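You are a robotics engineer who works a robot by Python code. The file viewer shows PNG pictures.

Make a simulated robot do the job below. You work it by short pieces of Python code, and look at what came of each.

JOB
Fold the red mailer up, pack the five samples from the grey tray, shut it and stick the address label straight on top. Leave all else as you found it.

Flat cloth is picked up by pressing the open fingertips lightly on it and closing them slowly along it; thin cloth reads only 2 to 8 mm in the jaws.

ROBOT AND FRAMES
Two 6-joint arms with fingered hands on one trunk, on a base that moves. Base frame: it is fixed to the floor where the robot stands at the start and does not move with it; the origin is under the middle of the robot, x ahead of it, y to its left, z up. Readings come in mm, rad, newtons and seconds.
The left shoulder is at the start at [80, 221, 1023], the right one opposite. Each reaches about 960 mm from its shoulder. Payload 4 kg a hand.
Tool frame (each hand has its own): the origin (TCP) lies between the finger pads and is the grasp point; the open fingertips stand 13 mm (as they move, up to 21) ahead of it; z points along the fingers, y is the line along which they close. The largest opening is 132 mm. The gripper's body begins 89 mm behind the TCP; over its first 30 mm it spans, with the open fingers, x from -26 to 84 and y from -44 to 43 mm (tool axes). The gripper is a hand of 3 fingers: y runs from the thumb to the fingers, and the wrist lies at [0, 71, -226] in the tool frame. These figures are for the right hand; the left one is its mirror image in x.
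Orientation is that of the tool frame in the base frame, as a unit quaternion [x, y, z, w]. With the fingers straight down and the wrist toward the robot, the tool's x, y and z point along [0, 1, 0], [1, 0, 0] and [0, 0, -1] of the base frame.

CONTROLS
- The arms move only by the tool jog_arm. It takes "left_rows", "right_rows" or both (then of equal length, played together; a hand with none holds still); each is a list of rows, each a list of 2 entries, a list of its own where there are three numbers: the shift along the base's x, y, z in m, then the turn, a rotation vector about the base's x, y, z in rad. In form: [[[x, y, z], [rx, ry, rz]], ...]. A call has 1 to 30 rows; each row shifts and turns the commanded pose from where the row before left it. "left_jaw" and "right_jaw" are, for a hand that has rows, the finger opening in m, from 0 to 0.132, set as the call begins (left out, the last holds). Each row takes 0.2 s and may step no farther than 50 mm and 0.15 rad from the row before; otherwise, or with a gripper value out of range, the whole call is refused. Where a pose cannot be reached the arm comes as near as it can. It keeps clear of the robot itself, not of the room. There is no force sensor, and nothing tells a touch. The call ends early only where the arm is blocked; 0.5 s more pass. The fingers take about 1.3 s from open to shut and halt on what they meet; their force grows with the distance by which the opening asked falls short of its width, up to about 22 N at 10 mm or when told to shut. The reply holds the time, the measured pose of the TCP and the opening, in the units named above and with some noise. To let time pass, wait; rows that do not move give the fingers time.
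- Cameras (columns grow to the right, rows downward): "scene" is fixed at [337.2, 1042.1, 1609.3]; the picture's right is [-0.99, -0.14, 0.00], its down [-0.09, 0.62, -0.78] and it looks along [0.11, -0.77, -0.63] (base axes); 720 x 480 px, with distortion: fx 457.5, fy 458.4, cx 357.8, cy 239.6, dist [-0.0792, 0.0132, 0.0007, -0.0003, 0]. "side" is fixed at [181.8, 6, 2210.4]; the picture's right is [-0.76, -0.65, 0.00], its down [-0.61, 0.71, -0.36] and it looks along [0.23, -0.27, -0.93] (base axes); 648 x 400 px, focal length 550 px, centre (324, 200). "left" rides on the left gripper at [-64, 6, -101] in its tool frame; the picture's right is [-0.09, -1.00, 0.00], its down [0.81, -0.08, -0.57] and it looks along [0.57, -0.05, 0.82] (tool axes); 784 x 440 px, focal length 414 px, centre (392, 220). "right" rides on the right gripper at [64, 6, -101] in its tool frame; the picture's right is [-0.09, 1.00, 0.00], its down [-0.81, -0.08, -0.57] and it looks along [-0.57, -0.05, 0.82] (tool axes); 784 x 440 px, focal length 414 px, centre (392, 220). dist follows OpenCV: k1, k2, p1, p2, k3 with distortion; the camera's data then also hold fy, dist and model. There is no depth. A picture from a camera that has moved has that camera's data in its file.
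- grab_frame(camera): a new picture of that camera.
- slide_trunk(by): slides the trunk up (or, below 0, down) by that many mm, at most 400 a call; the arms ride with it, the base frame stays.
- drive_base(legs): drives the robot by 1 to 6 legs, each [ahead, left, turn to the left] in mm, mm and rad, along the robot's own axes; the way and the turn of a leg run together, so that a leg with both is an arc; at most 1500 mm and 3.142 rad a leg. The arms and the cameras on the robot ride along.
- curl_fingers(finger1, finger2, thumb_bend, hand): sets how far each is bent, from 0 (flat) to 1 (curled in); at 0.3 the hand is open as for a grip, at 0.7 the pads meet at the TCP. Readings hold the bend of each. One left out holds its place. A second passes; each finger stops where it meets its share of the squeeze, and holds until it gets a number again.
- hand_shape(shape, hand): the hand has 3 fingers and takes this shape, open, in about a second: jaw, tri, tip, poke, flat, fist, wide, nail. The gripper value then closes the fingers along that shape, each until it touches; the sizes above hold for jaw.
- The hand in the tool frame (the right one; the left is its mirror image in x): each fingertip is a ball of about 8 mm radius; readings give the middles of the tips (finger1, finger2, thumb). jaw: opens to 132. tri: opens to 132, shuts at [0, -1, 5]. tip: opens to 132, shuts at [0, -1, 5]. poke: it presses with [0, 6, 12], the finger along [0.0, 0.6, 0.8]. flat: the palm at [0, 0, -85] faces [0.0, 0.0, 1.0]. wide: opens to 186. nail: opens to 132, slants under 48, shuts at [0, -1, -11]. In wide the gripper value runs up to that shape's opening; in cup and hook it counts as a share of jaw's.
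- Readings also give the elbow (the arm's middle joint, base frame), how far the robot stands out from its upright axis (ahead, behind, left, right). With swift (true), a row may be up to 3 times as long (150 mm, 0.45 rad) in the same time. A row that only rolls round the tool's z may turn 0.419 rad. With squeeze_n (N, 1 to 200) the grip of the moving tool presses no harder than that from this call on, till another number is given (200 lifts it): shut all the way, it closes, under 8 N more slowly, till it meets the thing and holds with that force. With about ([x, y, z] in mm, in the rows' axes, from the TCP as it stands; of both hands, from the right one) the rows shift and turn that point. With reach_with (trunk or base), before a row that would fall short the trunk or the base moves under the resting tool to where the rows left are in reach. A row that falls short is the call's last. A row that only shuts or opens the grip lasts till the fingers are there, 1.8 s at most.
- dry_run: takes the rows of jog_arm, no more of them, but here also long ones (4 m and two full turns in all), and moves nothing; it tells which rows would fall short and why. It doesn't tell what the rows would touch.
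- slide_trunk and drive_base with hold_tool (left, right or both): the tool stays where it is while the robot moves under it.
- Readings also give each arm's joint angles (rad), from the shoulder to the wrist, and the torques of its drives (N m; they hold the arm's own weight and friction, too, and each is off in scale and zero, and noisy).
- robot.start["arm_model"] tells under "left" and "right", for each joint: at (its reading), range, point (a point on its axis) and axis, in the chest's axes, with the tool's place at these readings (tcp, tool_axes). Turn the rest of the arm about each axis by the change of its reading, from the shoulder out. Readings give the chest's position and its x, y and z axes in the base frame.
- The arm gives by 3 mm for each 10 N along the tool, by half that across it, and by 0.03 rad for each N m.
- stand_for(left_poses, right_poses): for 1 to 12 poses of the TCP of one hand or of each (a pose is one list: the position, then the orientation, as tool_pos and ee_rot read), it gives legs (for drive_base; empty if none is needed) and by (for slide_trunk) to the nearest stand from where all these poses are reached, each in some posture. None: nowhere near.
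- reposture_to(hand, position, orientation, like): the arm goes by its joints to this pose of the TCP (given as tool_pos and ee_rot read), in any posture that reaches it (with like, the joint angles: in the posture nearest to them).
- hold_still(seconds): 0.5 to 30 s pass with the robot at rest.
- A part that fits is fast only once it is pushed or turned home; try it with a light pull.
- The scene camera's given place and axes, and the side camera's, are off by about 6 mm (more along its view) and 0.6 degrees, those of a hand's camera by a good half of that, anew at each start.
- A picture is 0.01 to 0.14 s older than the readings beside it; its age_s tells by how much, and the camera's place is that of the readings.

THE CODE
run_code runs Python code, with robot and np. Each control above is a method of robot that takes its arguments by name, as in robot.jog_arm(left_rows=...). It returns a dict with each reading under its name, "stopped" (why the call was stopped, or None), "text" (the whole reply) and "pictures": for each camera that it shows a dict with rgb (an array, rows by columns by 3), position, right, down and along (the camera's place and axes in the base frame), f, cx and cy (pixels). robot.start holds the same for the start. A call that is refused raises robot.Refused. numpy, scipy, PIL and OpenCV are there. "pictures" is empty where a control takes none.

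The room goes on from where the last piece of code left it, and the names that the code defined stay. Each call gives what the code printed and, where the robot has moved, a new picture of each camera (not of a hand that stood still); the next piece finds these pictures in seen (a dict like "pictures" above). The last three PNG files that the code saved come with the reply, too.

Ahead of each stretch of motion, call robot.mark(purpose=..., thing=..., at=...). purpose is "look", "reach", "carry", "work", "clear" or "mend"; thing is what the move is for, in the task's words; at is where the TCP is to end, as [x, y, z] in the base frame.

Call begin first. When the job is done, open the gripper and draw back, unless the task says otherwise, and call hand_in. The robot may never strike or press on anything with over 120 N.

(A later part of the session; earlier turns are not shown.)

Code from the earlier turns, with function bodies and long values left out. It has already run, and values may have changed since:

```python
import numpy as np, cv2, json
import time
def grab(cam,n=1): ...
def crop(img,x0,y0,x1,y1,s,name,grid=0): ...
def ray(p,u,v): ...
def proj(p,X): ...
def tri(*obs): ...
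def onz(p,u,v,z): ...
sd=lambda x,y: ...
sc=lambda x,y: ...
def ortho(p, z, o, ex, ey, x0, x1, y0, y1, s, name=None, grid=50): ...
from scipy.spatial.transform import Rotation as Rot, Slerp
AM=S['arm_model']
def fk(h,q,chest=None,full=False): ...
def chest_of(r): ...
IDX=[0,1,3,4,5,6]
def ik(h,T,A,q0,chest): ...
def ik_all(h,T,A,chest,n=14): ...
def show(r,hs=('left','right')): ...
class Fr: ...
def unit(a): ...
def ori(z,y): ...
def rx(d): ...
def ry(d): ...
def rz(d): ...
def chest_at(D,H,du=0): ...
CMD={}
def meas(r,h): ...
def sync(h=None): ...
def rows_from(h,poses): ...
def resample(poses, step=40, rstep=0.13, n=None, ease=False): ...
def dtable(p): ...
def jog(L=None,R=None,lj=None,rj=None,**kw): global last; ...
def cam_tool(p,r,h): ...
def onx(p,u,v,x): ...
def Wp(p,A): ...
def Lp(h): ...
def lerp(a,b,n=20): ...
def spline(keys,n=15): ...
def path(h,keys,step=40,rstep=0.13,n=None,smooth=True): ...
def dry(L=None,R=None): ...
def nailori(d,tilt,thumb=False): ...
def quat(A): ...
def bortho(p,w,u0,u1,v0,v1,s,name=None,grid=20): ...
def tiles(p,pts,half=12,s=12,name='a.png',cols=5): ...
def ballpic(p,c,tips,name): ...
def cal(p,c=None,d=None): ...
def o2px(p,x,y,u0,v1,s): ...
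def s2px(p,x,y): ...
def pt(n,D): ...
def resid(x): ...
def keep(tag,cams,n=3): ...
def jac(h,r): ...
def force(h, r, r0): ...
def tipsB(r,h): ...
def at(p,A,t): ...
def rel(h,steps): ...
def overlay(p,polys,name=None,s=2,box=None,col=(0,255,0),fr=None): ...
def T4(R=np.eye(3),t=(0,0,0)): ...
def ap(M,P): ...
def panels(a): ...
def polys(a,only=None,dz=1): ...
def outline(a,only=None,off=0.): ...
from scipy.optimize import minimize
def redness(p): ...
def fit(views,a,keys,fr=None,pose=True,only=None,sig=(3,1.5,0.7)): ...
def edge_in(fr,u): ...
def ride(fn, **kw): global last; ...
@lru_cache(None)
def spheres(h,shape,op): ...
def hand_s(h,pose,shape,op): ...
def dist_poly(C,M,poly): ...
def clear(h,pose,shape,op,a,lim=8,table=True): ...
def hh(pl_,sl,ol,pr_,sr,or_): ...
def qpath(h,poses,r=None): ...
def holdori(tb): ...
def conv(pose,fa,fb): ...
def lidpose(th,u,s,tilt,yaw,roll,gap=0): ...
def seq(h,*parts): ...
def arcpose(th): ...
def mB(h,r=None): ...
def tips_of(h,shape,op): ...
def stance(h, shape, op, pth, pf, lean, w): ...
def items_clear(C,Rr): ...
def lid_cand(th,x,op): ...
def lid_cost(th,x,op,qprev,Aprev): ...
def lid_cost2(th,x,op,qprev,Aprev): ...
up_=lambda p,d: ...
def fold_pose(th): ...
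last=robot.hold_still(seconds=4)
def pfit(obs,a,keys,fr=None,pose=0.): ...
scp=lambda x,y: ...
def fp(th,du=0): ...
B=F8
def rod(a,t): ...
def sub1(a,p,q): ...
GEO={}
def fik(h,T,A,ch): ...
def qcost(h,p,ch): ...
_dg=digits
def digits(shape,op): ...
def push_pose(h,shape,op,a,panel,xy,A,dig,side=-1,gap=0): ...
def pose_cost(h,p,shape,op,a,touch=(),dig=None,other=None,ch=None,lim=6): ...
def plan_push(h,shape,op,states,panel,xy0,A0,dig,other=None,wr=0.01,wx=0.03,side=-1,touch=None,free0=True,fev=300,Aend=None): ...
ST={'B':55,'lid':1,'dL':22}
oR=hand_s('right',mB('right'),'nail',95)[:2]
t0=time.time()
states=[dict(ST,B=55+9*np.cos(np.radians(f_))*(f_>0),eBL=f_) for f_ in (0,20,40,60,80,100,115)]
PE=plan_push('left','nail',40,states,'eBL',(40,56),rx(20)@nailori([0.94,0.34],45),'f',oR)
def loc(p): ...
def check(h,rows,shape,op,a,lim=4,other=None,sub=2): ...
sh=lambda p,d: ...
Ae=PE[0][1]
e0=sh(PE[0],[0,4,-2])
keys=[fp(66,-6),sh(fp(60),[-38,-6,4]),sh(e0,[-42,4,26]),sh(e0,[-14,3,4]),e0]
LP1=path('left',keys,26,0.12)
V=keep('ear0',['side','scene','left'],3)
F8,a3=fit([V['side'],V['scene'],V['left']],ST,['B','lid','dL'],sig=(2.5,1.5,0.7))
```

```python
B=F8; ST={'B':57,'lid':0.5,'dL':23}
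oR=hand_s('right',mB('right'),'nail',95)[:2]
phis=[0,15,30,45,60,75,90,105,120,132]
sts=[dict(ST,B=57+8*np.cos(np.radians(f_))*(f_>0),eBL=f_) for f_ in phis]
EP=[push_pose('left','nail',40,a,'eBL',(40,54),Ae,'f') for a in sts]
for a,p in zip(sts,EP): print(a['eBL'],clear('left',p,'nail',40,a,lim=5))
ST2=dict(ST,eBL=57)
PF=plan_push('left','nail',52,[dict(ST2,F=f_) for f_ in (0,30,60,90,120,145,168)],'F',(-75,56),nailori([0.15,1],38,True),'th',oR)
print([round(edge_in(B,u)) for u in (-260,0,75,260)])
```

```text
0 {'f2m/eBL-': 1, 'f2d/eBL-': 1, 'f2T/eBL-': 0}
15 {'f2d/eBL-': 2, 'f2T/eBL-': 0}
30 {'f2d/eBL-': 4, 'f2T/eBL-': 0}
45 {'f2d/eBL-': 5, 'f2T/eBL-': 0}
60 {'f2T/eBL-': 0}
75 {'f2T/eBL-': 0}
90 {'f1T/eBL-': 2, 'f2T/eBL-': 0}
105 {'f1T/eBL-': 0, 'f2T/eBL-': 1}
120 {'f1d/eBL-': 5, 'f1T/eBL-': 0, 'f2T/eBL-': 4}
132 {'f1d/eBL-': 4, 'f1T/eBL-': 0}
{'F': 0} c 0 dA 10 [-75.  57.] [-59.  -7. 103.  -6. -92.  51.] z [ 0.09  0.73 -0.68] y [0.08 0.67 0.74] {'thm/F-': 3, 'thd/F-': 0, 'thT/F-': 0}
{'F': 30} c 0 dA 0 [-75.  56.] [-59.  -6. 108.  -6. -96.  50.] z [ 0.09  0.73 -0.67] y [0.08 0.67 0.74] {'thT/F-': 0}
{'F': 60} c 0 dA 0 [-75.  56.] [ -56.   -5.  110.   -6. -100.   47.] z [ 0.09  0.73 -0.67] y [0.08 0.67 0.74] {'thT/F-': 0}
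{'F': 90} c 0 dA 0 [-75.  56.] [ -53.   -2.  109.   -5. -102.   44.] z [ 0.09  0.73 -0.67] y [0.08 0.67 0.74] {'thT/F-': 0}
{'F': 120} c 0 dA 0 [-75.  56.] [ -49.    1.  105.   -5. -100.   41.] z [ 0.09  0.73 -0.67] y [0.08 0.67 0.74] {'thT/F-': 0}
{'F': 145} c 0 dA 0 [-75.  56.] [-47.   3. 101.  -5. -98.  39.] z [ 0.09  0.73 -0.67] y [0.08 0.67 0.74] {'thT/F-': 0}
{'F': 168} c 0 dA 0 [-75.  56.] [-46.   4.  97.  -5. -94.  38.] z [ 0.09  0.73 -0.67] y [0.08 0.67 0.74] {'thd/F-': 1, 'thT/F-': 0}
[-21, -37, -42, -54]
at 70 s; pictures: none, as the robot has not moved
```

```python
e0=sh(EP[0],[0,4,-1])
eB=np.array([0,-np.sin(np.radians(55)),np.cos(np.radians(55))])
exit1=[push_pose('left','nail',40,dict(ST,eBL=f_,B=55),'eBL',(42,t_),Ae,'f') for f_,t_ in ((118,62),(104,78),(98,100))]
LP=seq('left',lambda:path('left',[sh(e0,[-20,4,7]),e0],18,0.1),[Wp(*p) for p in EP[1:]],[Wp(*p) for p in exit1])
print([round(np.linalg.norm(r_[0])*1000) for r_ in rows_from('left',LP)],[clear('left',p,'nail',40,dict(ST,eBL=f_),lim=3) for p,f_ in zip(exit1,(118,104,57))])
robot.mark(purpose='work',thing='red mailer (fold the back-left ear in)',at=LP[-1][0].tolist())
if dry(LP): r=jog(LP)
V=keep('ear1',['side','scene','left'],3)
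F9,a3=fit([V['side'],V['scene'],V['left']],dict(ST,eBL=55),['B','eBL'],sig=(2.5,1.5,0.7))
overlay(V['left'],polys(a3),'b.png',2,fr=F9)
```

```text
[16, 16, 16, 23, 15, 15, 15, 16, 16, 15, 13, 11, 16, 20, 23] [{'f1T/eBL-': -1}, {'f1T/eBL-': 0}, {}]
dry: every row is in reach
left n 15 at [-90.7  16.9 107. ] err [ 0.4 -1.4 -1.5] rot err [-0.002, -0.001, 0.007] w 39.4
["left joints allow a turn about the tool's z of: [0.524, -1.571]"]
fit [ 0.5 -0.4] yaw 0.39 {'B': np.float64(58.1), 'eBL': np.float64(63.6)} -509.4
at 73 s; pictures: scene, left, side, b.png
```

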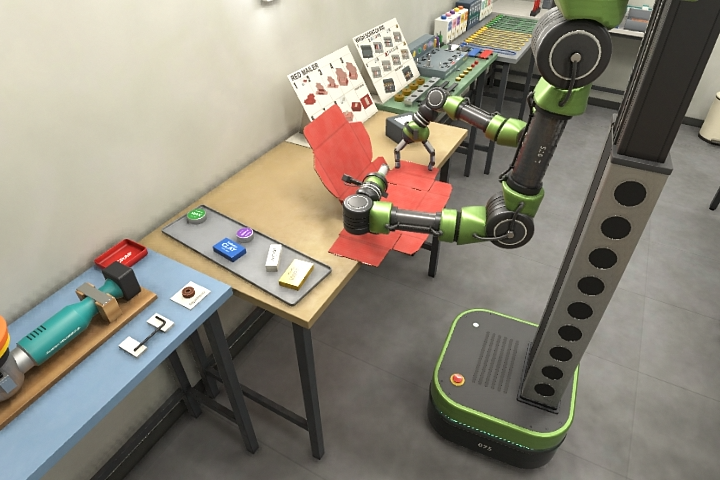

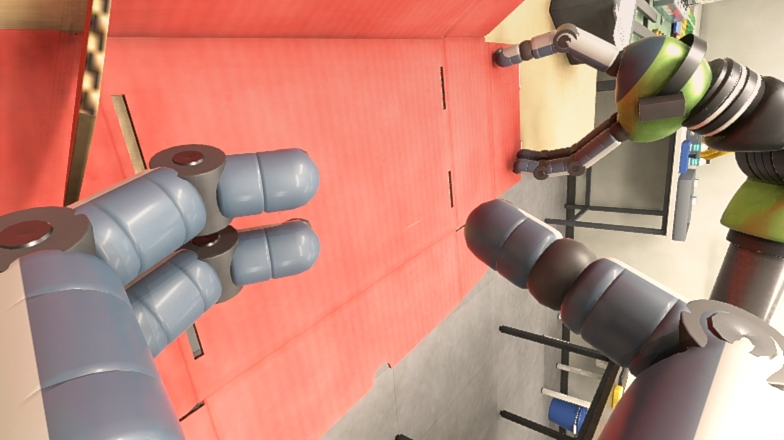

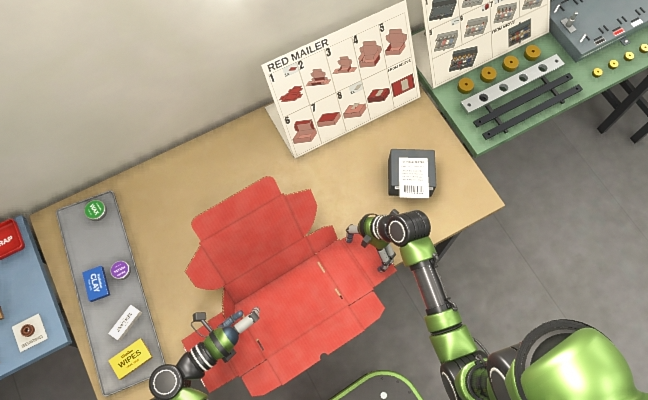

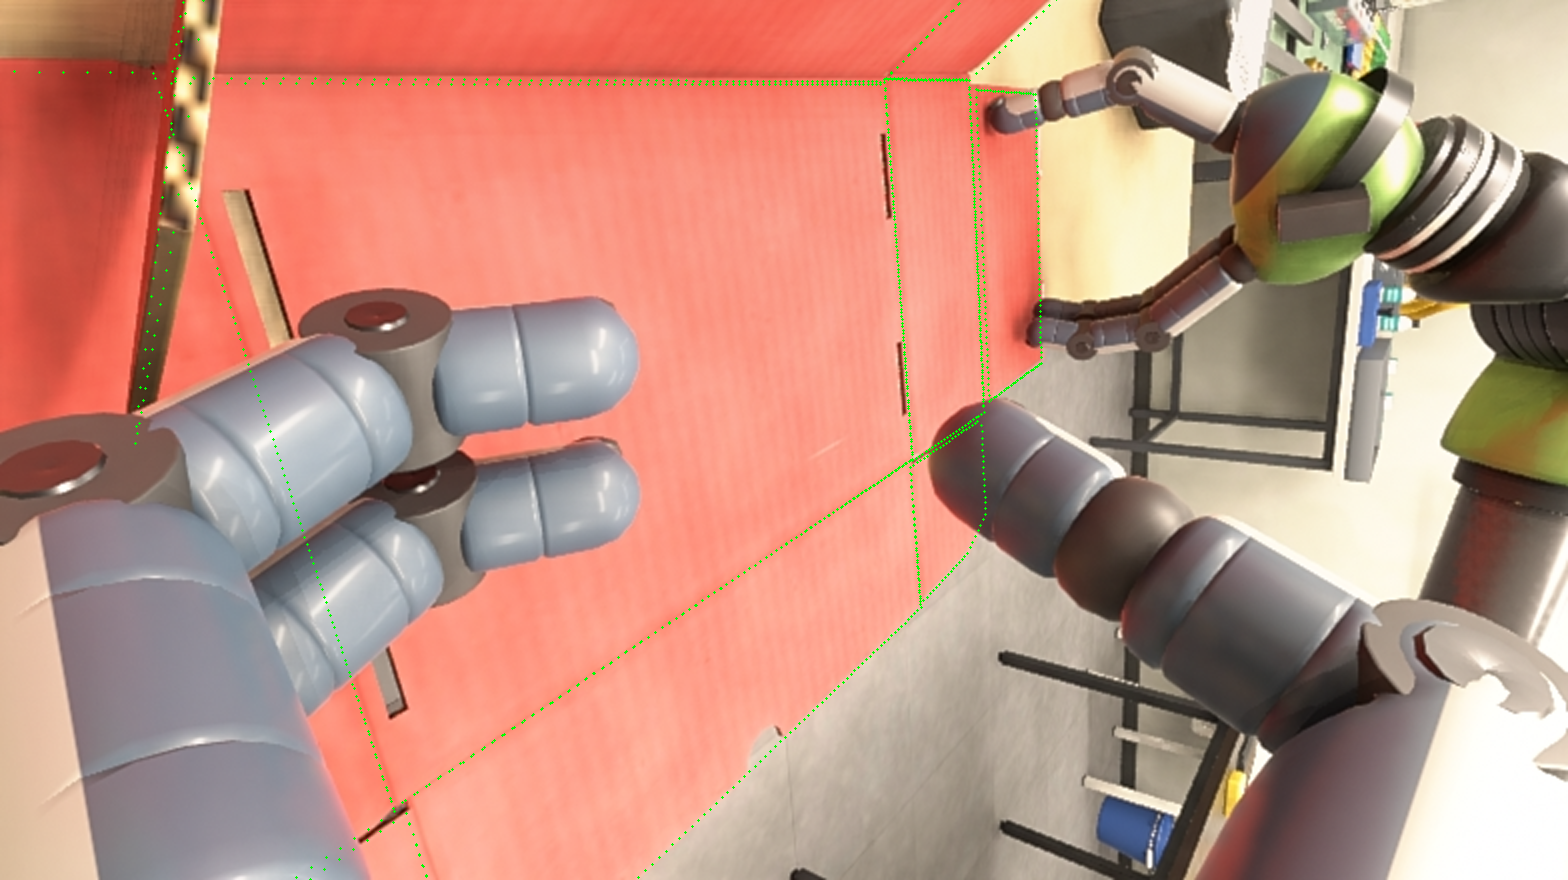

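```python
B=F9; ST=dict(ST,B=57.5,eBL=61)
hL=stance('left','nail',90,(8,15),(-98,15),12,10); print(hL[1][:,2])
if hL[1][1,2]<0: hL=stance('left','nail',90,(8,15),(-98,15),-12,10)
print(hL[1][:,2],[clear('left',hL,'nail',90,dict(ST,F=f_),lim=10,table=False) for f_ in (120,140,168)])
LP=seq('left',lambda:path('left',[(Lp('left')[0]+[22,-6,-4],Rot.from_rotvec(Rot.from_matrix(hL[1]@Lp('left')[1].T).as_rotvec()*0.45).as_matrix()@Lp('left')[1]),up_(hL,22)],25,0.13),[Wp(*up_(hL,d)) for d in (9,1,-3,-5.5)])
check('left',LP,'nail',90,ST)
oL=hand_s('left',hL,'nail',90)[:2]
PF=plan_push('right','nail',52,[dict(ST,F=f_) for f_ in (0,60,120,168)],'F',(-80,56),nailori([-0.2,1],42,True),'th',oL)
Af=PF[0][1]
f0=sh(PF[0],[0,0,-5])
p0,A0=Lp('right')
def mid(A1,A2,t): return Slerp([0,1],Rot.from_matrix(np.array([A1,A2])))(t).as_matrix()
RP=path('right',[(p0+[0,0,25],A0),(np.array([235,-70,70.]),mid(A0,Af,0.3)),(np.array([160,-165,45.]),mid(A0,Af,0.72)),sh(f0,[6,-48,0]),f0],40,0.14)
check('right',RP,'nail',70,ST,other=oL)
```

```text
[-0.01 -0.21 -0.98]
[-0.01  0.21 -0.98] [{'f1T/base+': 5, 'f2d/base+': 6, 'f2T/base+': 0, 'thd/base+': 6, 'thT/base+': 0}, {'f1T/base+': 5, 'f2d/base+': 6, 'f2T/base+': 0, 'thd/base+': 6, 'thT/base+': 0}, {'f1T/base+': 5, 'f2d/base+': 6, 'f2T/base+': 0, 'thd/base+': 6, 'thT/base+': 0}]
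0 [-85.  16. 108.] [ 10  -1  96  87 -96  75]    {}
1 [-79.  14. 107.] [  7  -2 101  80 -93  79]    {}
2 [-73.  13. 106.] [  4  -2 104  73 -92  83]    {}
3 [-67.  14. 103.] [  0  -2 107  66 -91  87]    {}
4 [-62.  15.  94.] [ -4  -1 108  58 -90  91]    {}
5 [-56.  17.  79.] [ -8   0 107  50 -88  93]    {}
6 [-51.  18.  59.] [-13   1 104  43 -87  96]    {}
7 [-46.  20.  37.] [-17   3 100  36 -85  98]    {}
8 [-46.  20.  24.] [-17   2  98  36 -83  97]    {}
9 [-46.  20.  16.] [-17   2  97  36 -82  96]    {'f2T/base+': 1, 'thT/base+': 1, 'f2T/table': 3, 'thT/table': 3}
10 [-46.  20.  12.] [-17   2  97  36 -82  96]    {'f1T/base+': 2, 'f2T/base+': -3, 'thT/base+': -3, 'f2T/table': -1, 'thT/table': -1, 'f2d/base+': 3, 'thd/base+': 3, 'f1T/table': 4}
11 [-46.  20.  10.] [-17   2  96  36 -81  96]    {'f1T/base+': -1, 'f2d/base+': 1, 'f2T/base+': -6, 'thd/base+': 1, 'thT/base+': -6, 'f1T/table': 1, 'f2d/table': 3, 'f2T/table': -4, 'thd/table': 3, 'thT/table': -4}
{'F': 0} c 0 dA 7 [-80.  57.] [-35. -27. 119.  -4. -83.  25.] z [-0.14  0.75 -0.65] y [-0.12  0.64  0.76] {'thm/F-': 3, 'thd/F-': 0, 'thT/F-': 0}
{'F': 60} c 0 dA 0 [-80.  56.] [-32. -24. 126.  -3. -93.  21.] z [-0.14  0.74 -0.65] y [-0.12  0.64  0.76] {'thT/F-': 0}
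{'F': 120} c 0 dA 0 [-80.  56.] [-26. -16. 121.  -2. -96.  15.] z [-0.14  0.74 -0.65] y [-0.12  0.64  0.76] {'thT/F-': 0}
{'F': 168} c 0 dA 0 [-80.  56.] [-23. -12. 112.  -2. -91.  13.] z [-0.14  0.74 -0.65] y [-0.12  0.64  0.76] {'thd/F-': 1, 'thT/F-': 0}
0 [238.   5.  40.] [ 14  -2 106  29 -76 150]    {}
1 [238.   0.  47.] [ 13  -3 108  29 -79 144]    {}
2 [238.  -9.  53.] [ 12  -4 111  30 -82 138]    {}
3 [238. -22.  59.] [ 12  -6 114  30 -85 131]    {}
4 [238. -36.  64.] [ 11  -8 117  30 -87 125]    {}
5 [238. -51.  68.] [ 11 -10 120  30 -90 118]    {}
6 [236. -64.  70.] [ 10 -13 122  30 -91 111]    {}
7 [234. -74.  70.] [  9 -15 124  29 -93 105]    {}
8 [230. -85.  69.] [  7 -17 126  28 -93  98]    {}
9 [224. -96.  68.] [  5 -20 128  27 -93  92]    {}
10 [ 218. -108.   65.] [  3 -23 129  25 -93  86]    {}
11 [ 210. -120.   63.] [  0 -26 131  24 -92  80]    {}
12 [ 201. -132.   60.] [ -3 -29 132  22 -91  75]    {}
13 [ 191. -143.   56.] [ -7 -32 132  19 -89  70]    {}
14 [ 182. -152.   53.] [-11 -34 132  17 -87  66]    {}
15 [ 172. -159.   49.] [-16 -36 132  14 -85  63]    {}
16 [ 162. -164.   46.] [-21 -37 132  12 -84  60]    {}
17 [ 151. -167.   41.] [-26 -38 131   9 -82  57]    {}
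18 [ 136. -169.   35.] [-31 -38 129   6 -81  55]    {}
19 [ 121. -170.   27.] [-37 -37 128   4 -80  54]    {}
20 [ 106. -168.   19.] [-41 -36 125   1 -80  51]    {}
21 [  93. -165.   13.] [-43 -35 123  -1 -80  46]    {}
22 [  84. -160.    9.] [-44 -34 122  -4 -80  40]    {}
23 [  78. -145.    8.] [-41 -32 121  -5 -80  32]    {}
24 [  75. -107.    8.] [-35 -27 118  -4 -82  25]    {}
at 73 s; pictures: none, as the robot has not moved
```

```python
RP=path('right',[(p0+[0,0,25],A0),(np.array([235,-70,70.]),mid(A0,Af,0.3)),(np.array([160,-158,45.]),mid(A0,Af,0.72)),sh(f0,[6,-42,0]),f0],30,0.145)
print(len(RP))
robot.mark(purpose='reach',thing='red mailer (hold the base, thumb under the front wall)',at=RP[-1][0].tolist())
if dry(LP,RP): r=jog(LP,RP,lj=90,rj=52)
print(tipsB(r,'left'),tipsB(r,'right'),r['left_fingertips'])
V=keep('front0',['side','scene','left','right'],3)
F9,a3=fit([V['side'],V['scene'],V['right']],ST,['B','F'],sig=(2,1.2,0.7))
```

```text
24
dry: every row is in reach
left n 24 at [-45.5  18.8  18.2] err [ 0.2 -1.2  8.2] rot err [0.003, -0.005, 0.003] w 90.7
right n 24 at [  75.9 -105.9    6.5] err [ 1.3  1.1 -1.3] rot err [0.001, 0.005, 0.006] w 52.5
["left joints allow a turn about the tool's z of: [1.047, -1.047]", "right joints allow a turn about the tool's z of: [2.094, -3.665]"]
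[[-97.8  37.5  17.1]
 [-99.2  13.7  12.8]
 [  8.6  14.6  12.9]] [[  61.1  -92.1   37.5]
 [  84.7  -87.6   37.8]
 [  81.  -135.8  -13.4]] [[-12.3, 53.9, 5.2], [11.9, 52.7, 4.4], [-0.6, -54.3, 4.1]]
fit [-0.1 -0.2] yaw -0.09 {'B': np.float64(58.0), 'F': np.float64(0.7)} -451.4
at 79 s; pictures: scene, right, left, side
```

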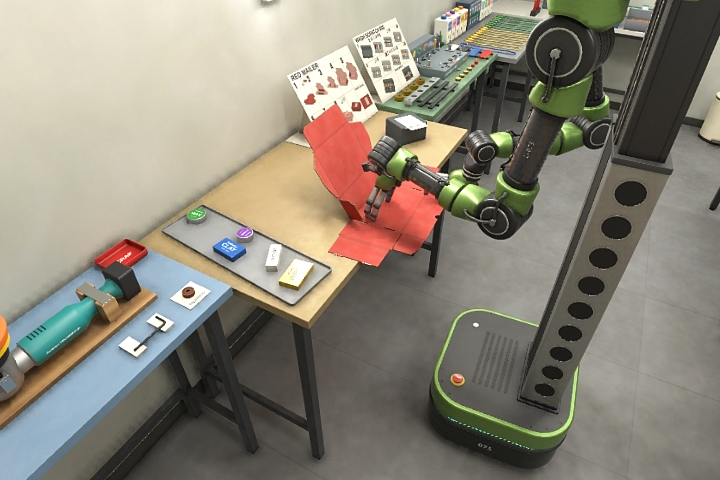

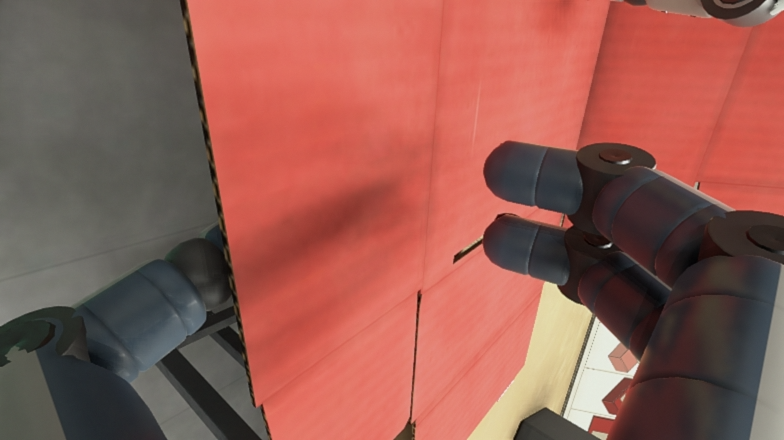

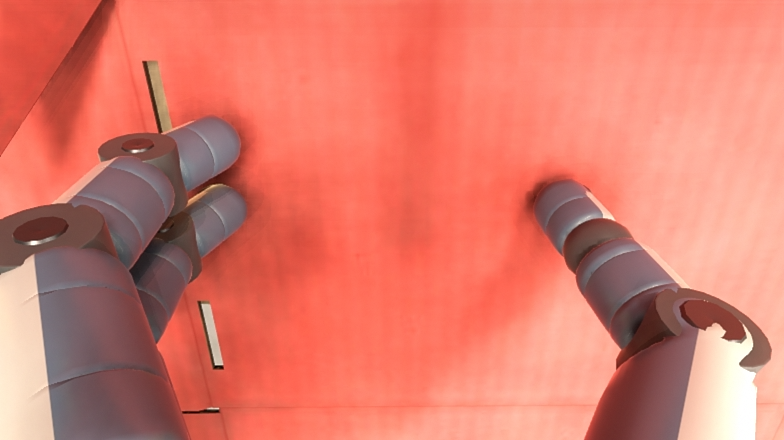

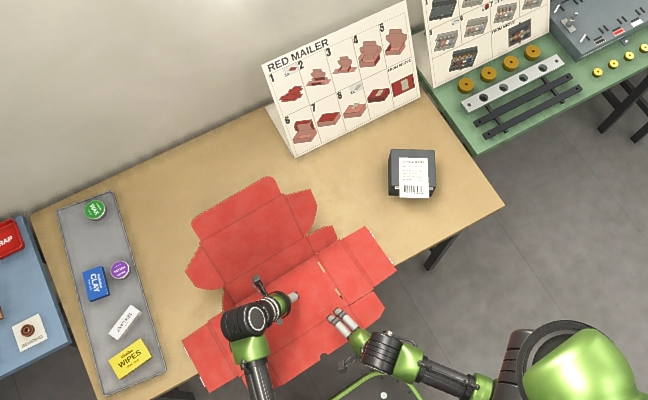

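```python
B=F9
def fw(f_,t=56,gap=0): return push_pose('right','nail',52,dict(ST,F=f_),'F',(-80,t),Af,'th',gap=gap)
out_=[4,16,30,46,62,78,94,110,126,141,154,165,171,173]
back=[160,140,118,98,80,64]
RP=[Wp(*fw(f_)) for f_ in out_]
print([clear('right',fw(f_),'nail',52,dict(ST,F=f_),lim=3) for f_ in (165,173)],hh(mB('left'),'nail',90,fw(173),'nail',52))
robot.mark(purpose='work',thing='red mailer (fold the front wall over)',at=RP[-1][0].tolist())
if dry(R=RP): r=jog(rel('left',[[0,0,2]]),RP)
V=keep('front1',['side','scene','left','right'],2)
```

```text
[{'thd/F-': 1, 'thT/F-': 0}, {'thm/F-': 1, 'thd/F-': 0, 'thT/F-': 0}] (26, 'thm', 'f1T')
dry: every row is in reach
left n 14 at [-44.2  19.4  18.5] err [ 1.4 -0.7  6.5] rot err [0.011, -0.005, -0.002] w 89.0
right n 14 at [74.7  2.  47.8] err [-0.1 -2.3 10.2] rot err [-0.005, 0.003, 0.009] w 44.5
["left joints allow a turn about the tool's z of: [1.047, -1.047]", "right joints allow a turn about the tool's z of: [2.443, -3.316]"]
at 83 s; pictures: scene, right, left, side
```

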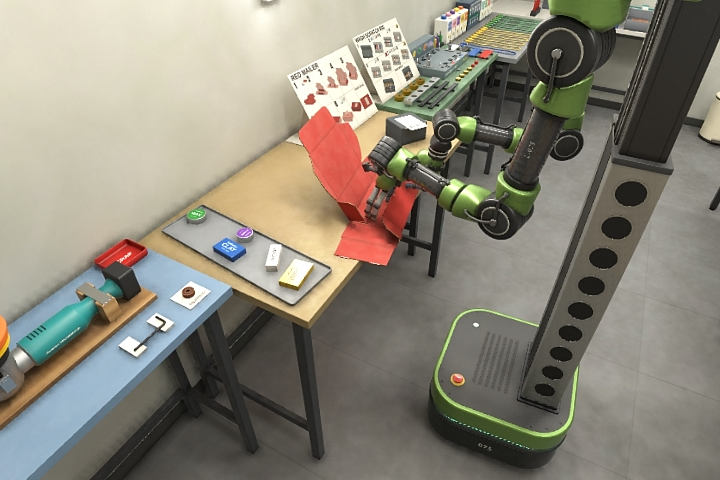

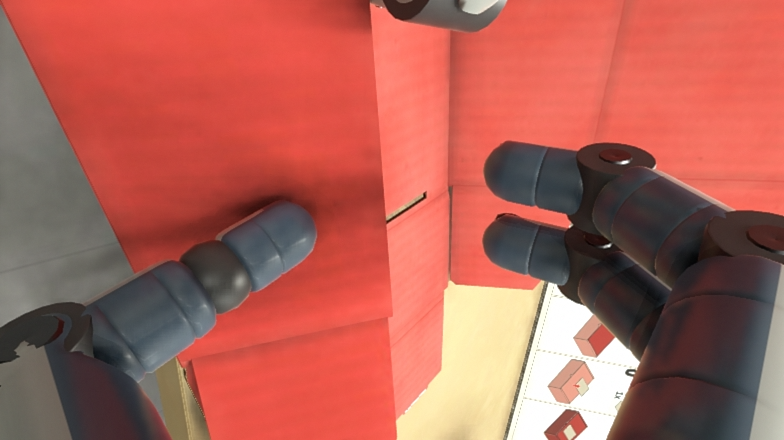

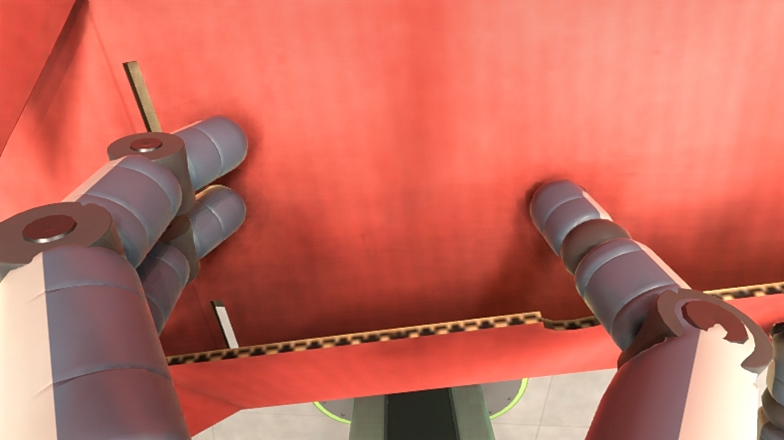

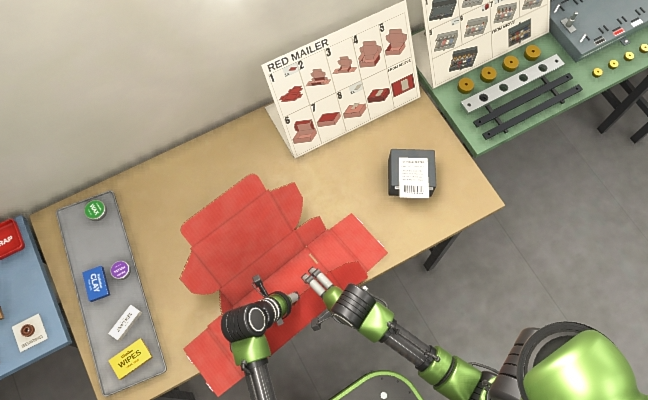

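```python
print(tipsB(last,'right'),last['right_fingertips'],last['right_joint torques'])
F10,a3=fit([V['side'],V['scene']],dict(ST,F=145),['B'],fr=Fr(B.W([0,10,0]),B.ang+np.radians(6)),only=['oL','iL','oR','iR','lid','tuck','dL','dR','eBR'],sig=(3,1.5,0.7))
obs=[(V['right'],'F',(-121.3,75),(390,316)),(V['right'],'F',(-121.3,0),(180,361)),(V['left'],'F',(-11,75),(603,314)),(V['left'],'F',(11,75),(540,313))]
F11,a3=pfit(obs[:2]+obs[3:],dict(ST,F=145),['F'],fr=F10,pose=1)
overlay(V['right'],polys(a3),'a.png',2,fr=F11); overlay(V['side'],polys(a3),'b.png',4,(150,160,410,400),fr=F11)
print([round(edge_in(F11,u)) for u in (-260,0,75,260)])
```

```text
[[ 59.7  15.9  78.7]
 [ 83.3  20.5  79. ]
 [ 80.1 -24.1  37.6]] [[12.2, 34.1, -7.7], [-11.8, 34.5, -8.0], [-0.5, -25.1, -13.5]] [1.86, -2.41, -1.21, -2.54, -0.48, -0.66, -0.23]
fit [2.1 6.3] yaw 1.37 {'B': np.float64(58.5)} -346.7
pfit [ 0.9 -1.6 -0.5] {'F': 145.7} [ 2.2 -0.6  0.6  0.6 -1.2  0.2]
[-3, -53, -67, -103]
at 83 s; pictures: a.png, b.png
```

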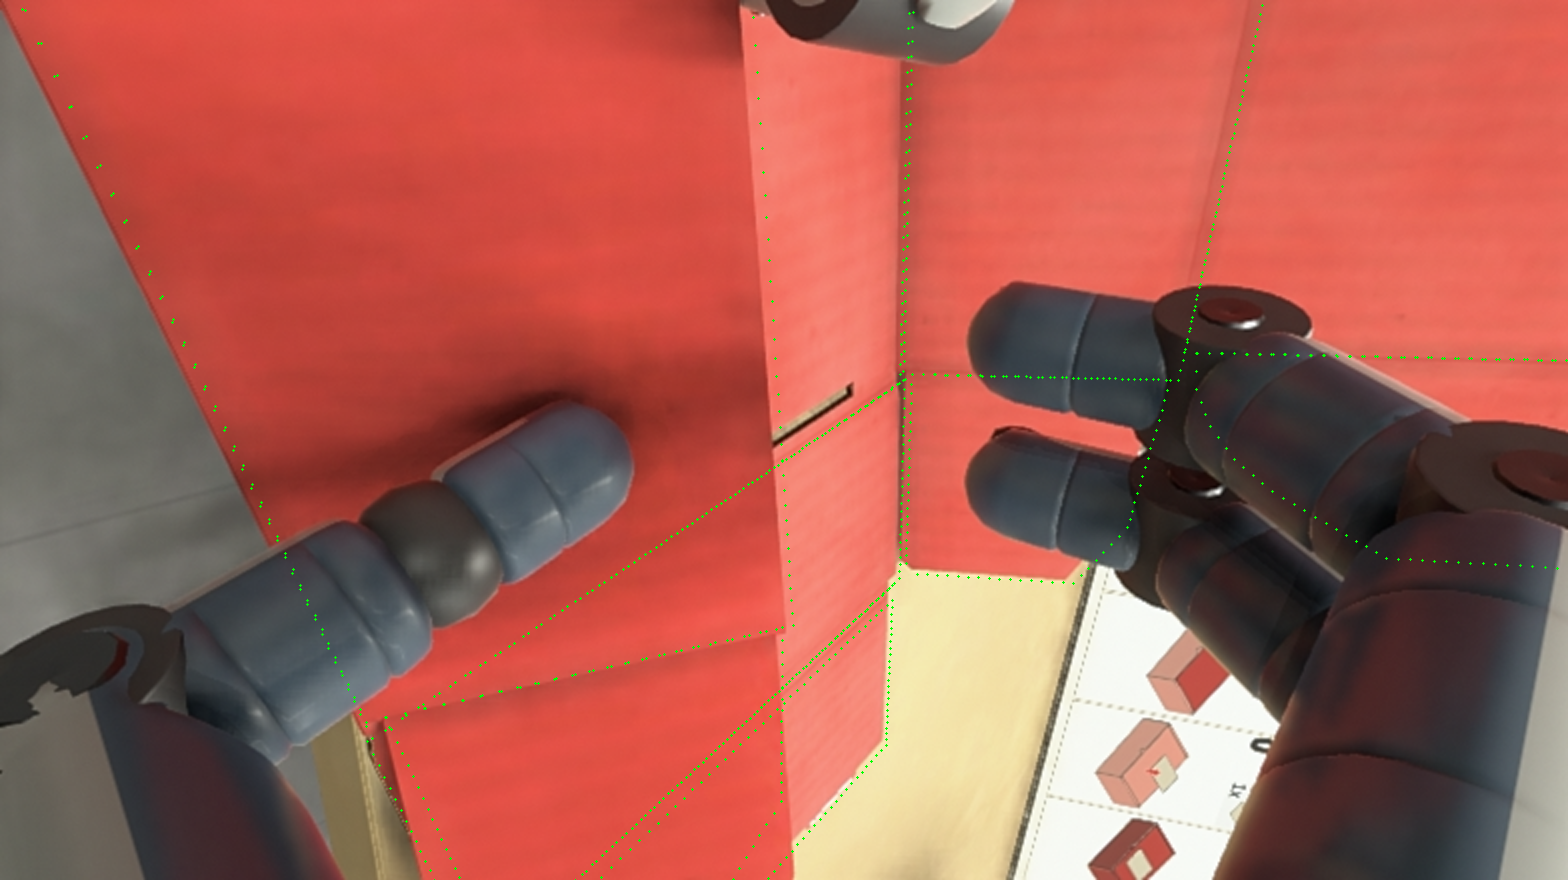

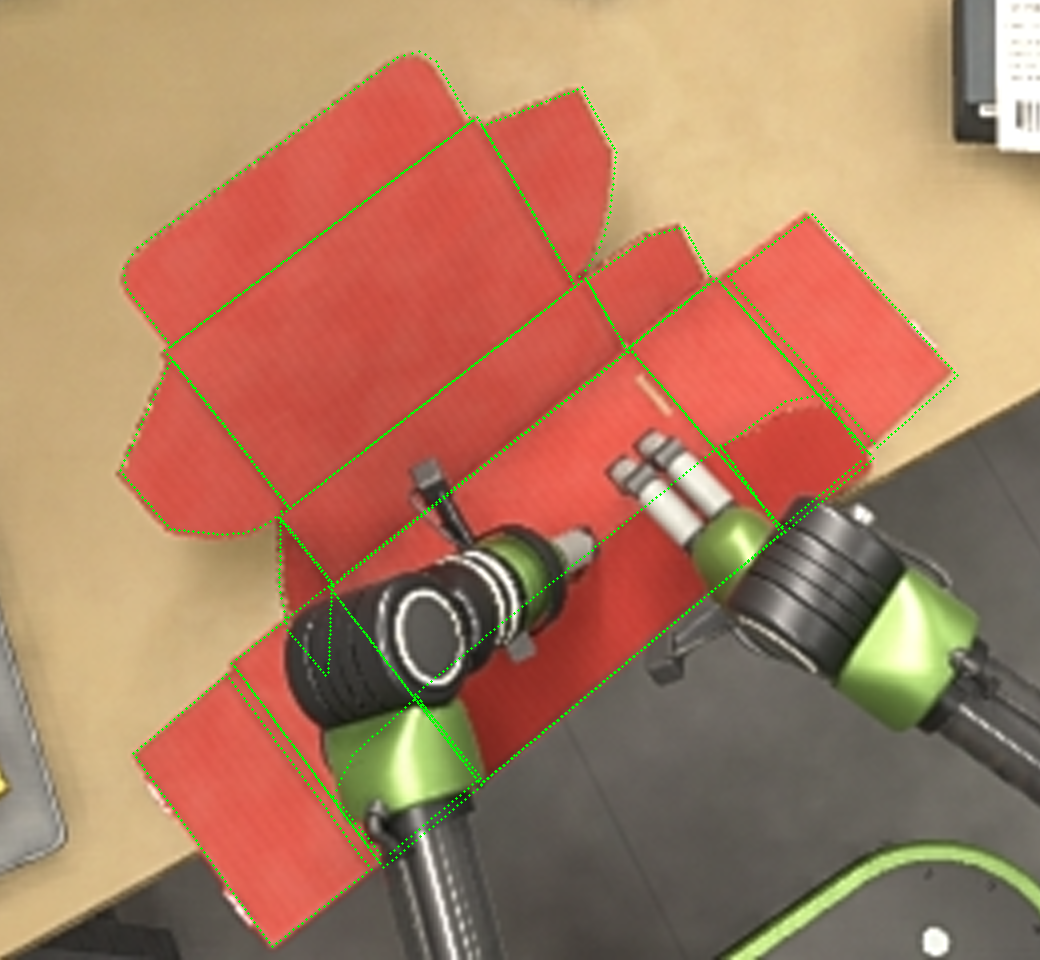

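```python
B=F11
RP=[Wp(*fw(f_)) for f_ in (150,136,118,98,80,64,52)]
print([round(np.linalg.norm(r_[0])*1000) for r_ in rows_from('right',RP)])
if dry(R=RP): r=jog(R=RP)
V=keep('front2',['side','scene','left','right'],3)
F12,a3=fit([V['side'],V['scene'],V['right']],dict(ST,F=62),['B','F'],sig=(2,1.2,0.7))
overlay(V['right'],polys(a3),'a.png',2,fr=F12); overlay(V['side'],polys(a3),'b.png',4,(150,160,410,400),fr=F12)
```

```text
[24, 14, 18, 20, 18, 16, 12]
dry: every row is in reach
right n 7 at [ 75.7 -89.8  60.4] err [ 1.  2. -0.] rot err [0.003, 0.006, 0.007] w 52.4
["right joints allow a turn about the tool's z of: [2.793, -2.967]"]
fit [-0.6  1.9] yaw 0.73 {'B': np.float64(58.3), 'F': np.float64(75.2)} -401.5
at 85 s; pictures: scene, right, side, a.png, b.png
```

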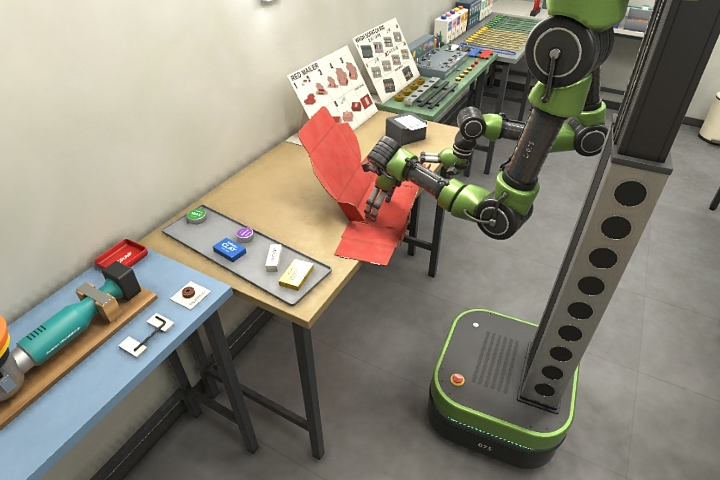

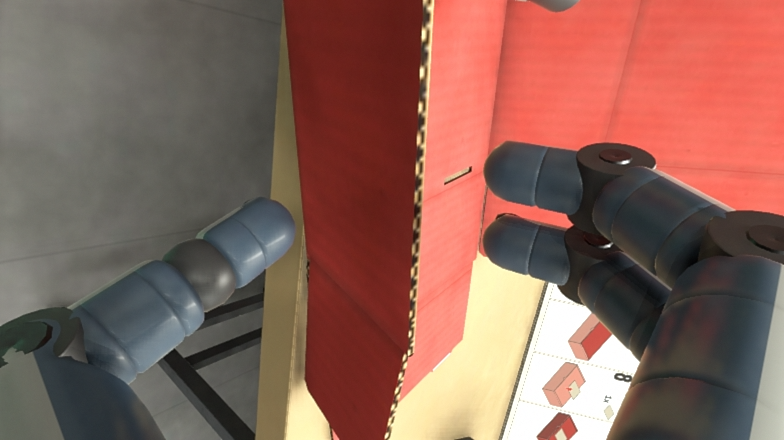

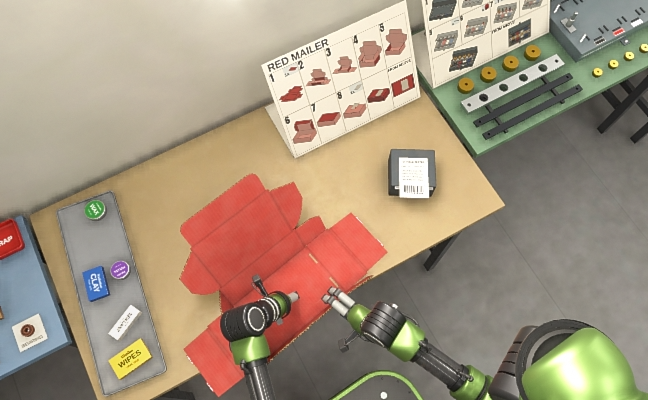

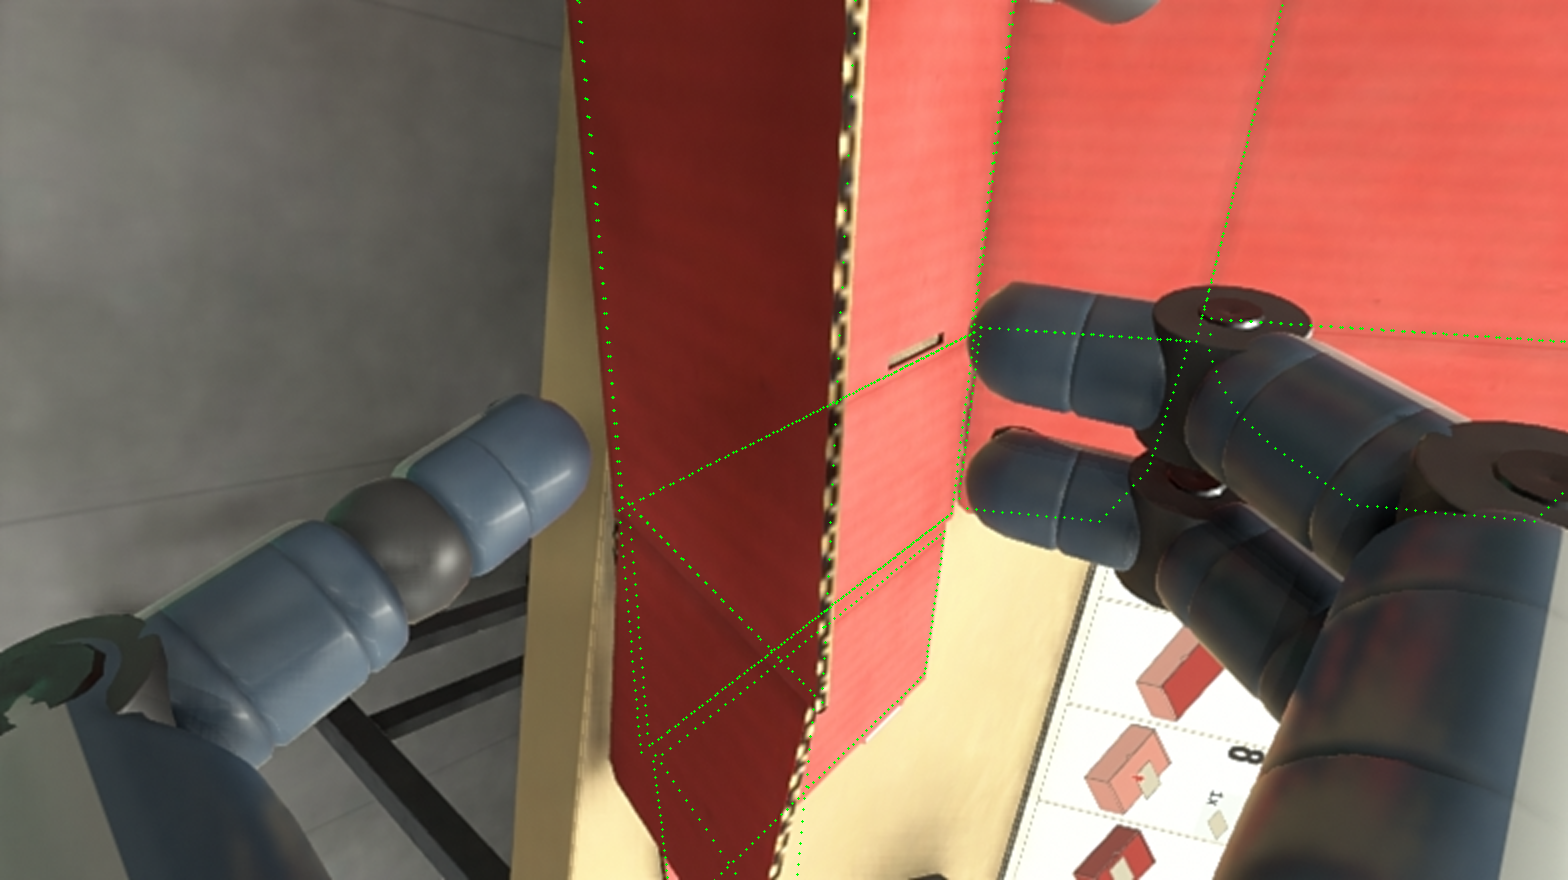

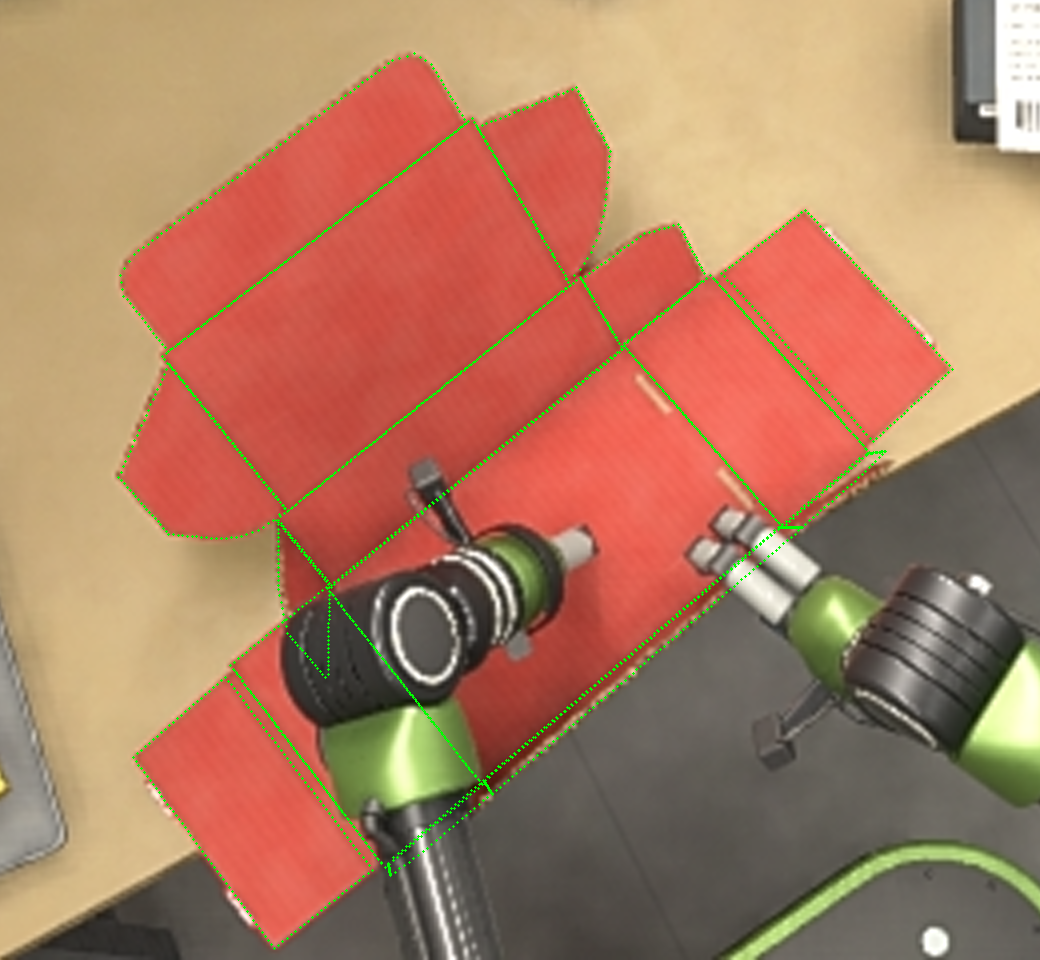

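```python
B=F12; ST=dict(ST,B=58,F=75,eFR=-4)
oL=hand_s('left',mB('left'),'nail',90)[:2]
print(tipsB(last,'left'),panels(ST)['eFR'][1],panels(ST)['eBR'][1])
ph=(-4,25,55,85,115,140)
PFR=plan_push('right','nail',52,[dict(ST,F=75+6*np.cos(np.radians(f_))*(f_>0),eFR=f_) for f_ in ph],'eFR',(42,55),rx(-10)@nailori([-1,0.15],55),'f',oL)
ST3=dict(ST,eFR=70)
PBR=plan_push('right','nail',40,[dict(ST3,B=58+8*np.cos(np.radians(f_))*(f_>0),eBR=f_) for f_ in (0,25,55,85,115,140)],'eBR',(-40,55),ori([-0.78,0.29,-0.56],[0.62,0.21,-0.75]),'f',oL)
```

```text
[[ -92.7   33.5   16.2]
 [-100.    11.4   11.7]
 [   5.9   -2.6   12.7]] [(3.2, 0), (73, 0), (69.8, 51), (57, 74.5), (7, 74.5), (3.2, 70)] [(-3.2, 0), (-73, 0), (-69.8, 51), (-57, 74.5), (-7, 74.5), (-3.2, 70)]
{'F': 75, 'eFR': -4} c 0 dA 9 [42. 55.] [  27.   -3.   88.   87. -108.   96.] z [-0.76  0.09 -0.65] y [ 0.59 -0.33 -0.74] {'f1d/eFR-': 1, 'f1T/eFR-': 0}
{'F': 80, 'eFR': 25} c 0 dA 0 [42. 55.] [  25.    2.   84.   88. -106.   97.] z [-0.76  0.09 -0.65] y [ 0.59 -0.33 -0.74] {'f1T/eFR-': 0}
{'F': 78, 'eFR': 55} c 0 dA 0 [42. 55.] [  21.    4.   82.   88. -102.   98.] z [-0.76  0.09 -0.65] y [ 0.59 -0.33 -0.74] {'f1T/eFR-': 0}
{'F': 76, 'eFR': 85} c 0 dA 0 [42. 55.] [ 17.   4.  83.  88. -98.  99.] z [-0.76  0.09 -0.65] y [ 0.59 -0.33 -0.74] {'f2T/eFR-': 0}
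{'F': 72, 'eFR': 115} c 0 dA 0 [42. 55.] [ 14.   3.  86.  89. -94. 100.] z [-0.76  0.09 -0.65] y [ 0.59 -0.33 -0.74] {'f2T/eFR-': 0}
{'F': 70, 'eFR': 140} c 0 dA 0 [42. 55.] [ 11.   0.  88.  89. -92. 100.] z [-0.76  0.09 -0.65] y [ 0.59 -0.33 -0.74] {'f2d/eFR-': 2, 'f2T/eFR-': 0}
{'B': 58, 'eBR': 0} c 0 dA 8 [-40.  56.] [  15.   37.   28.   78. -107.   40.] z [-0.73  0.26 -0.64] y [ 0.69  0.27 -0.67] {'f2m/eBR-': 3, 'f2d/eBR-': 1, 'f2T/eBR-': 0}
{'B': 65, 'eBR': 25} c 0 dA 2 [-40.  55.] [  16.   25.   51.   81. -108.   52.] z [-0.71  0.28 -0.65] y [ 0.71  0.25 -0.66] {'f2T/eBR-': 0}
{'B': 63, 'eBR': 55} c 0 dA 1 [-40.  55.] [  15.   18.   64.   83. -108.   58.] z [-0.7   0.29 -0.65] y [ 0.71  0.24 -0.66] {'f2T/eBR-': 0}
{'B': 59, 'eBR': 85} c 0 dA 0 [-40.  55.] [  13.   14.   71.   84. -106.   62.] z [-0.7   0.29 -0.65] y [ 0.71  0.24 -0.66] {'f1T/eBR-': 2, 'f2T/eBR-': 0}
{'B': 55, 'eBR': 115} c 0 dA 0 [-40.  55.] [   9.   13.   73.   85. -102.   63.] z [-0.7   0.29 -0.65] y [ 0.71  0.24 -0.66] {'f1T/eBR-': 0}
{'B': 52, 'eBR': 140} c 0 dA 0 [-40.  55.] [  7.  14.  71.  85. -99.  62.] z [-0.7   0.29 -0.65] y [ 0.71  0.24 -0.66] {'f1T/eBR-': 0}
at 85 s; pictures: none, as the robot has not moved
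```

```python
A_fr=PFR[0][1]; A_br=mid(PBR[0][1],PBR[2][1],0.3)
def efr(f_,t=55,gap=0,dF=None): return push_pose('right','nail',52,dict(ST,F=75+(6*np.cos(np.radians(f_))*(f_>0) if dF is None else dF),eFR=f_),'eFR',(42,t),A_fr,'f',gap=gap)
p0,A0=Lp('right'); e0=efr(-5,gap=4)
RP1=path('right',[(p0+[22,-26,14],mid(A0,A_fr,0.2)),(np.array([150,-125,88.]),mid(A0,A_fr,0.65)),sh(e0,[12,-10,4]),e0],28,0.14)
check('right',RP1,'nail',52,ST,other=oL)
RP2=[Wp(*efr(f_)) for f_ in (12,30,48,66,84,102,118,131,141)]+[Wp(*efr(f_,t_)) for f_,t_ in ((124,62),(106,78),(98,102))]
print([clear('right',loc(p),'nail',52,dict(ST,eFR=f_),lim=3) for p,f_ in zip(RP2[-3:],(124,106,70))])
```

```text
0 [  79. -104.   65.] [-20 -23 126   4 -97  10]    {}
1 [  85. -112.   69.] [ -17  -22  127    9 -102   13]    {}
2 [  91. -118.   72.] [ -13  -21  127   15 -107   17]    {}
3 [  98. -121.   75.] [  -9  -19  127   20 -112   21]    {}
4 [ 103. -123.   77.] [  -5  -17  126   26 -116   26]    {}
5 [ 110. -124.   79.] [  -1  -15  125   32 -120   31]    {}
6 [ 118. -125.   82.] [   3  -13  123   38 -123   36]    {}
7 [ 126. -125.   84.] [   7  -12  121   44 -125   42]    {}
8 [ 134. -125.   85.] [  10  -10  118   50 -127   48]    {}
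9 [ 141. -125.   87.] [  14   -8  116   56 -128   55]    {}
10 [ 147. -125.   88.] [  16   -7  113   61 -128   62]    {}
11 [ 150. -125.   88.] [  19   -6  110   66 -127   68]    {}
12 [ 153. -124.   86.] [  21   -5  107   71 -126   74]    {}
13 [ 155. -123.   82.] [  23   -4  104   75 -124   79]    {}
14 [ 157. -122.   77.] [  25   -4  100   78 -121   83]    {'f1T/eFR-': 2}
15 [ 159. -120.   70.] [  27   -4   96   81 -119   87]    {'f1d/eFR-': 3, 'f1T/eFR-': 1}
16 [ 160. -118.   64.] [  28   -3   93   83 -116   91]    {}
17 [ 160. -116.   60.] [  30   -4   90   86 -112   95]    {}
18 [ 148. -105.   54.] [  28   -3   88   87 -108   96]    {}
[{'f2d/eFR-': 2, 'f2T/eFR-': -2}, {'f2T/eFR-': 0}, {}]
at 85 s; pictures: none, as the robot has not moved
```

```python
def jmid(h,pa,pb,t):
    ch=chest_of(last); qa=fik(h,*Wp(*pa),ch)[0]; qb=fik(h,*Wp(*pb),ch)[0]; q=np.zeros(7); q[IDX]=np.radians(qa+(qb-qa)*t)
    T,A=fk(h,q,ch); U,_,Vt=np.linalg.svd(A); return B.L(T),B.R.T@U@Vt
s0=(p0,A0)
for t in (.25,.5,.75): print(jmid('right',s0,e0,t)[0].round(),jmid('right',s0,e0,t)[1][:,2])
RP1=path('right',[(p0+[18,-24,4],jmid('right',s0,e0,.22)[1]),(np.array([128,-124,66.]),jmid('right',s0,e0,.5)[1]),(np.array([152,-122,62.]),jmid('right',s0,e0,.78)[1]),e0],28,0.14)
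check('right',RP1,'nail',52,ST,other=oL)
```

```text
[ 99. -95.  11.] [-0.04  0.58 -0.81]
[ 111. -103.  -13.] [-0.14  0.34 -0.93]
[ 120. -106.    1.] [-0.43  0.15 -0.89]
0 [  77. -102.   62.] [-22 -23 125   3 -94  12]    {}
1 [  81. -108.   63.] [-20 -23 126   8 -97  17]    {}
2 [  85. -113.   63.] [-18 -23 126  12 -99  22]    {}
3 [  90. -117.   64.] [ -15  -22  127   16 -101   27]    {}
4 [  94. -120.   65.] [ -12  -22  126   21 -103   32]    {}
5 [ 100. -121.   65.] [  -8  -20  126   26 -105   37]    {}
6 [ 107. -123.   65.] [  -5  -19  125   31 -108   41]    {}
7 [ 114. -124.   66.] [  -1  -18  124   36 -110   46]    {}
8 [ 121. -124.   66.] [   3  -17  123   40 -111   51]    {}
9 [ 128. -124.   66.] [   6  -15  121   45 -112   57]    {'f1T/eFR+': 2}
10 [ 133. -124.   66.] [  10  -14  119   50 -114   62]    {'f1T/eFR+': 1, 'f1d/eFR+': 2, 'f1T/eFR-': -1}
11 [ 139. -123.   65.] [  13  -12  116   55 -115   67]    {'f1d/eFR+': 0, 'f1T/eFR-': -4, 'f1d/eFR-': -1}
12 [ 145. -123.   64.] [  17  -11  113   60 -115   72]    {'f1d/eFR-': -1, 'f1T/eFR-': -4}
13 [ 150. -122.   63.] [  20   -9  110   65 -115   77]    {'f1d/eFR-': 0, 'f1T/eFR-': -2}
14 [ 152. -122.   62.] [  22   -8  107   69 -114   82]    {'f1d/eFR-': 2, 'f1T/eFR-': 1}
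15 [ 152. -121.   61.] [  24   -7  103   74 -113   86]    {}
16 [ 151. -117.   59.] [  26   -6   98   78 -112   90]    {}
17 [ 150. -112.   57.] [  27   -5   93   83 -110   93]    {}
18 [ 148. -105.   54.] [  28   -3   88   87 -108   96]    {}
at 85 s; pictures: none, as the robot has not moved
```

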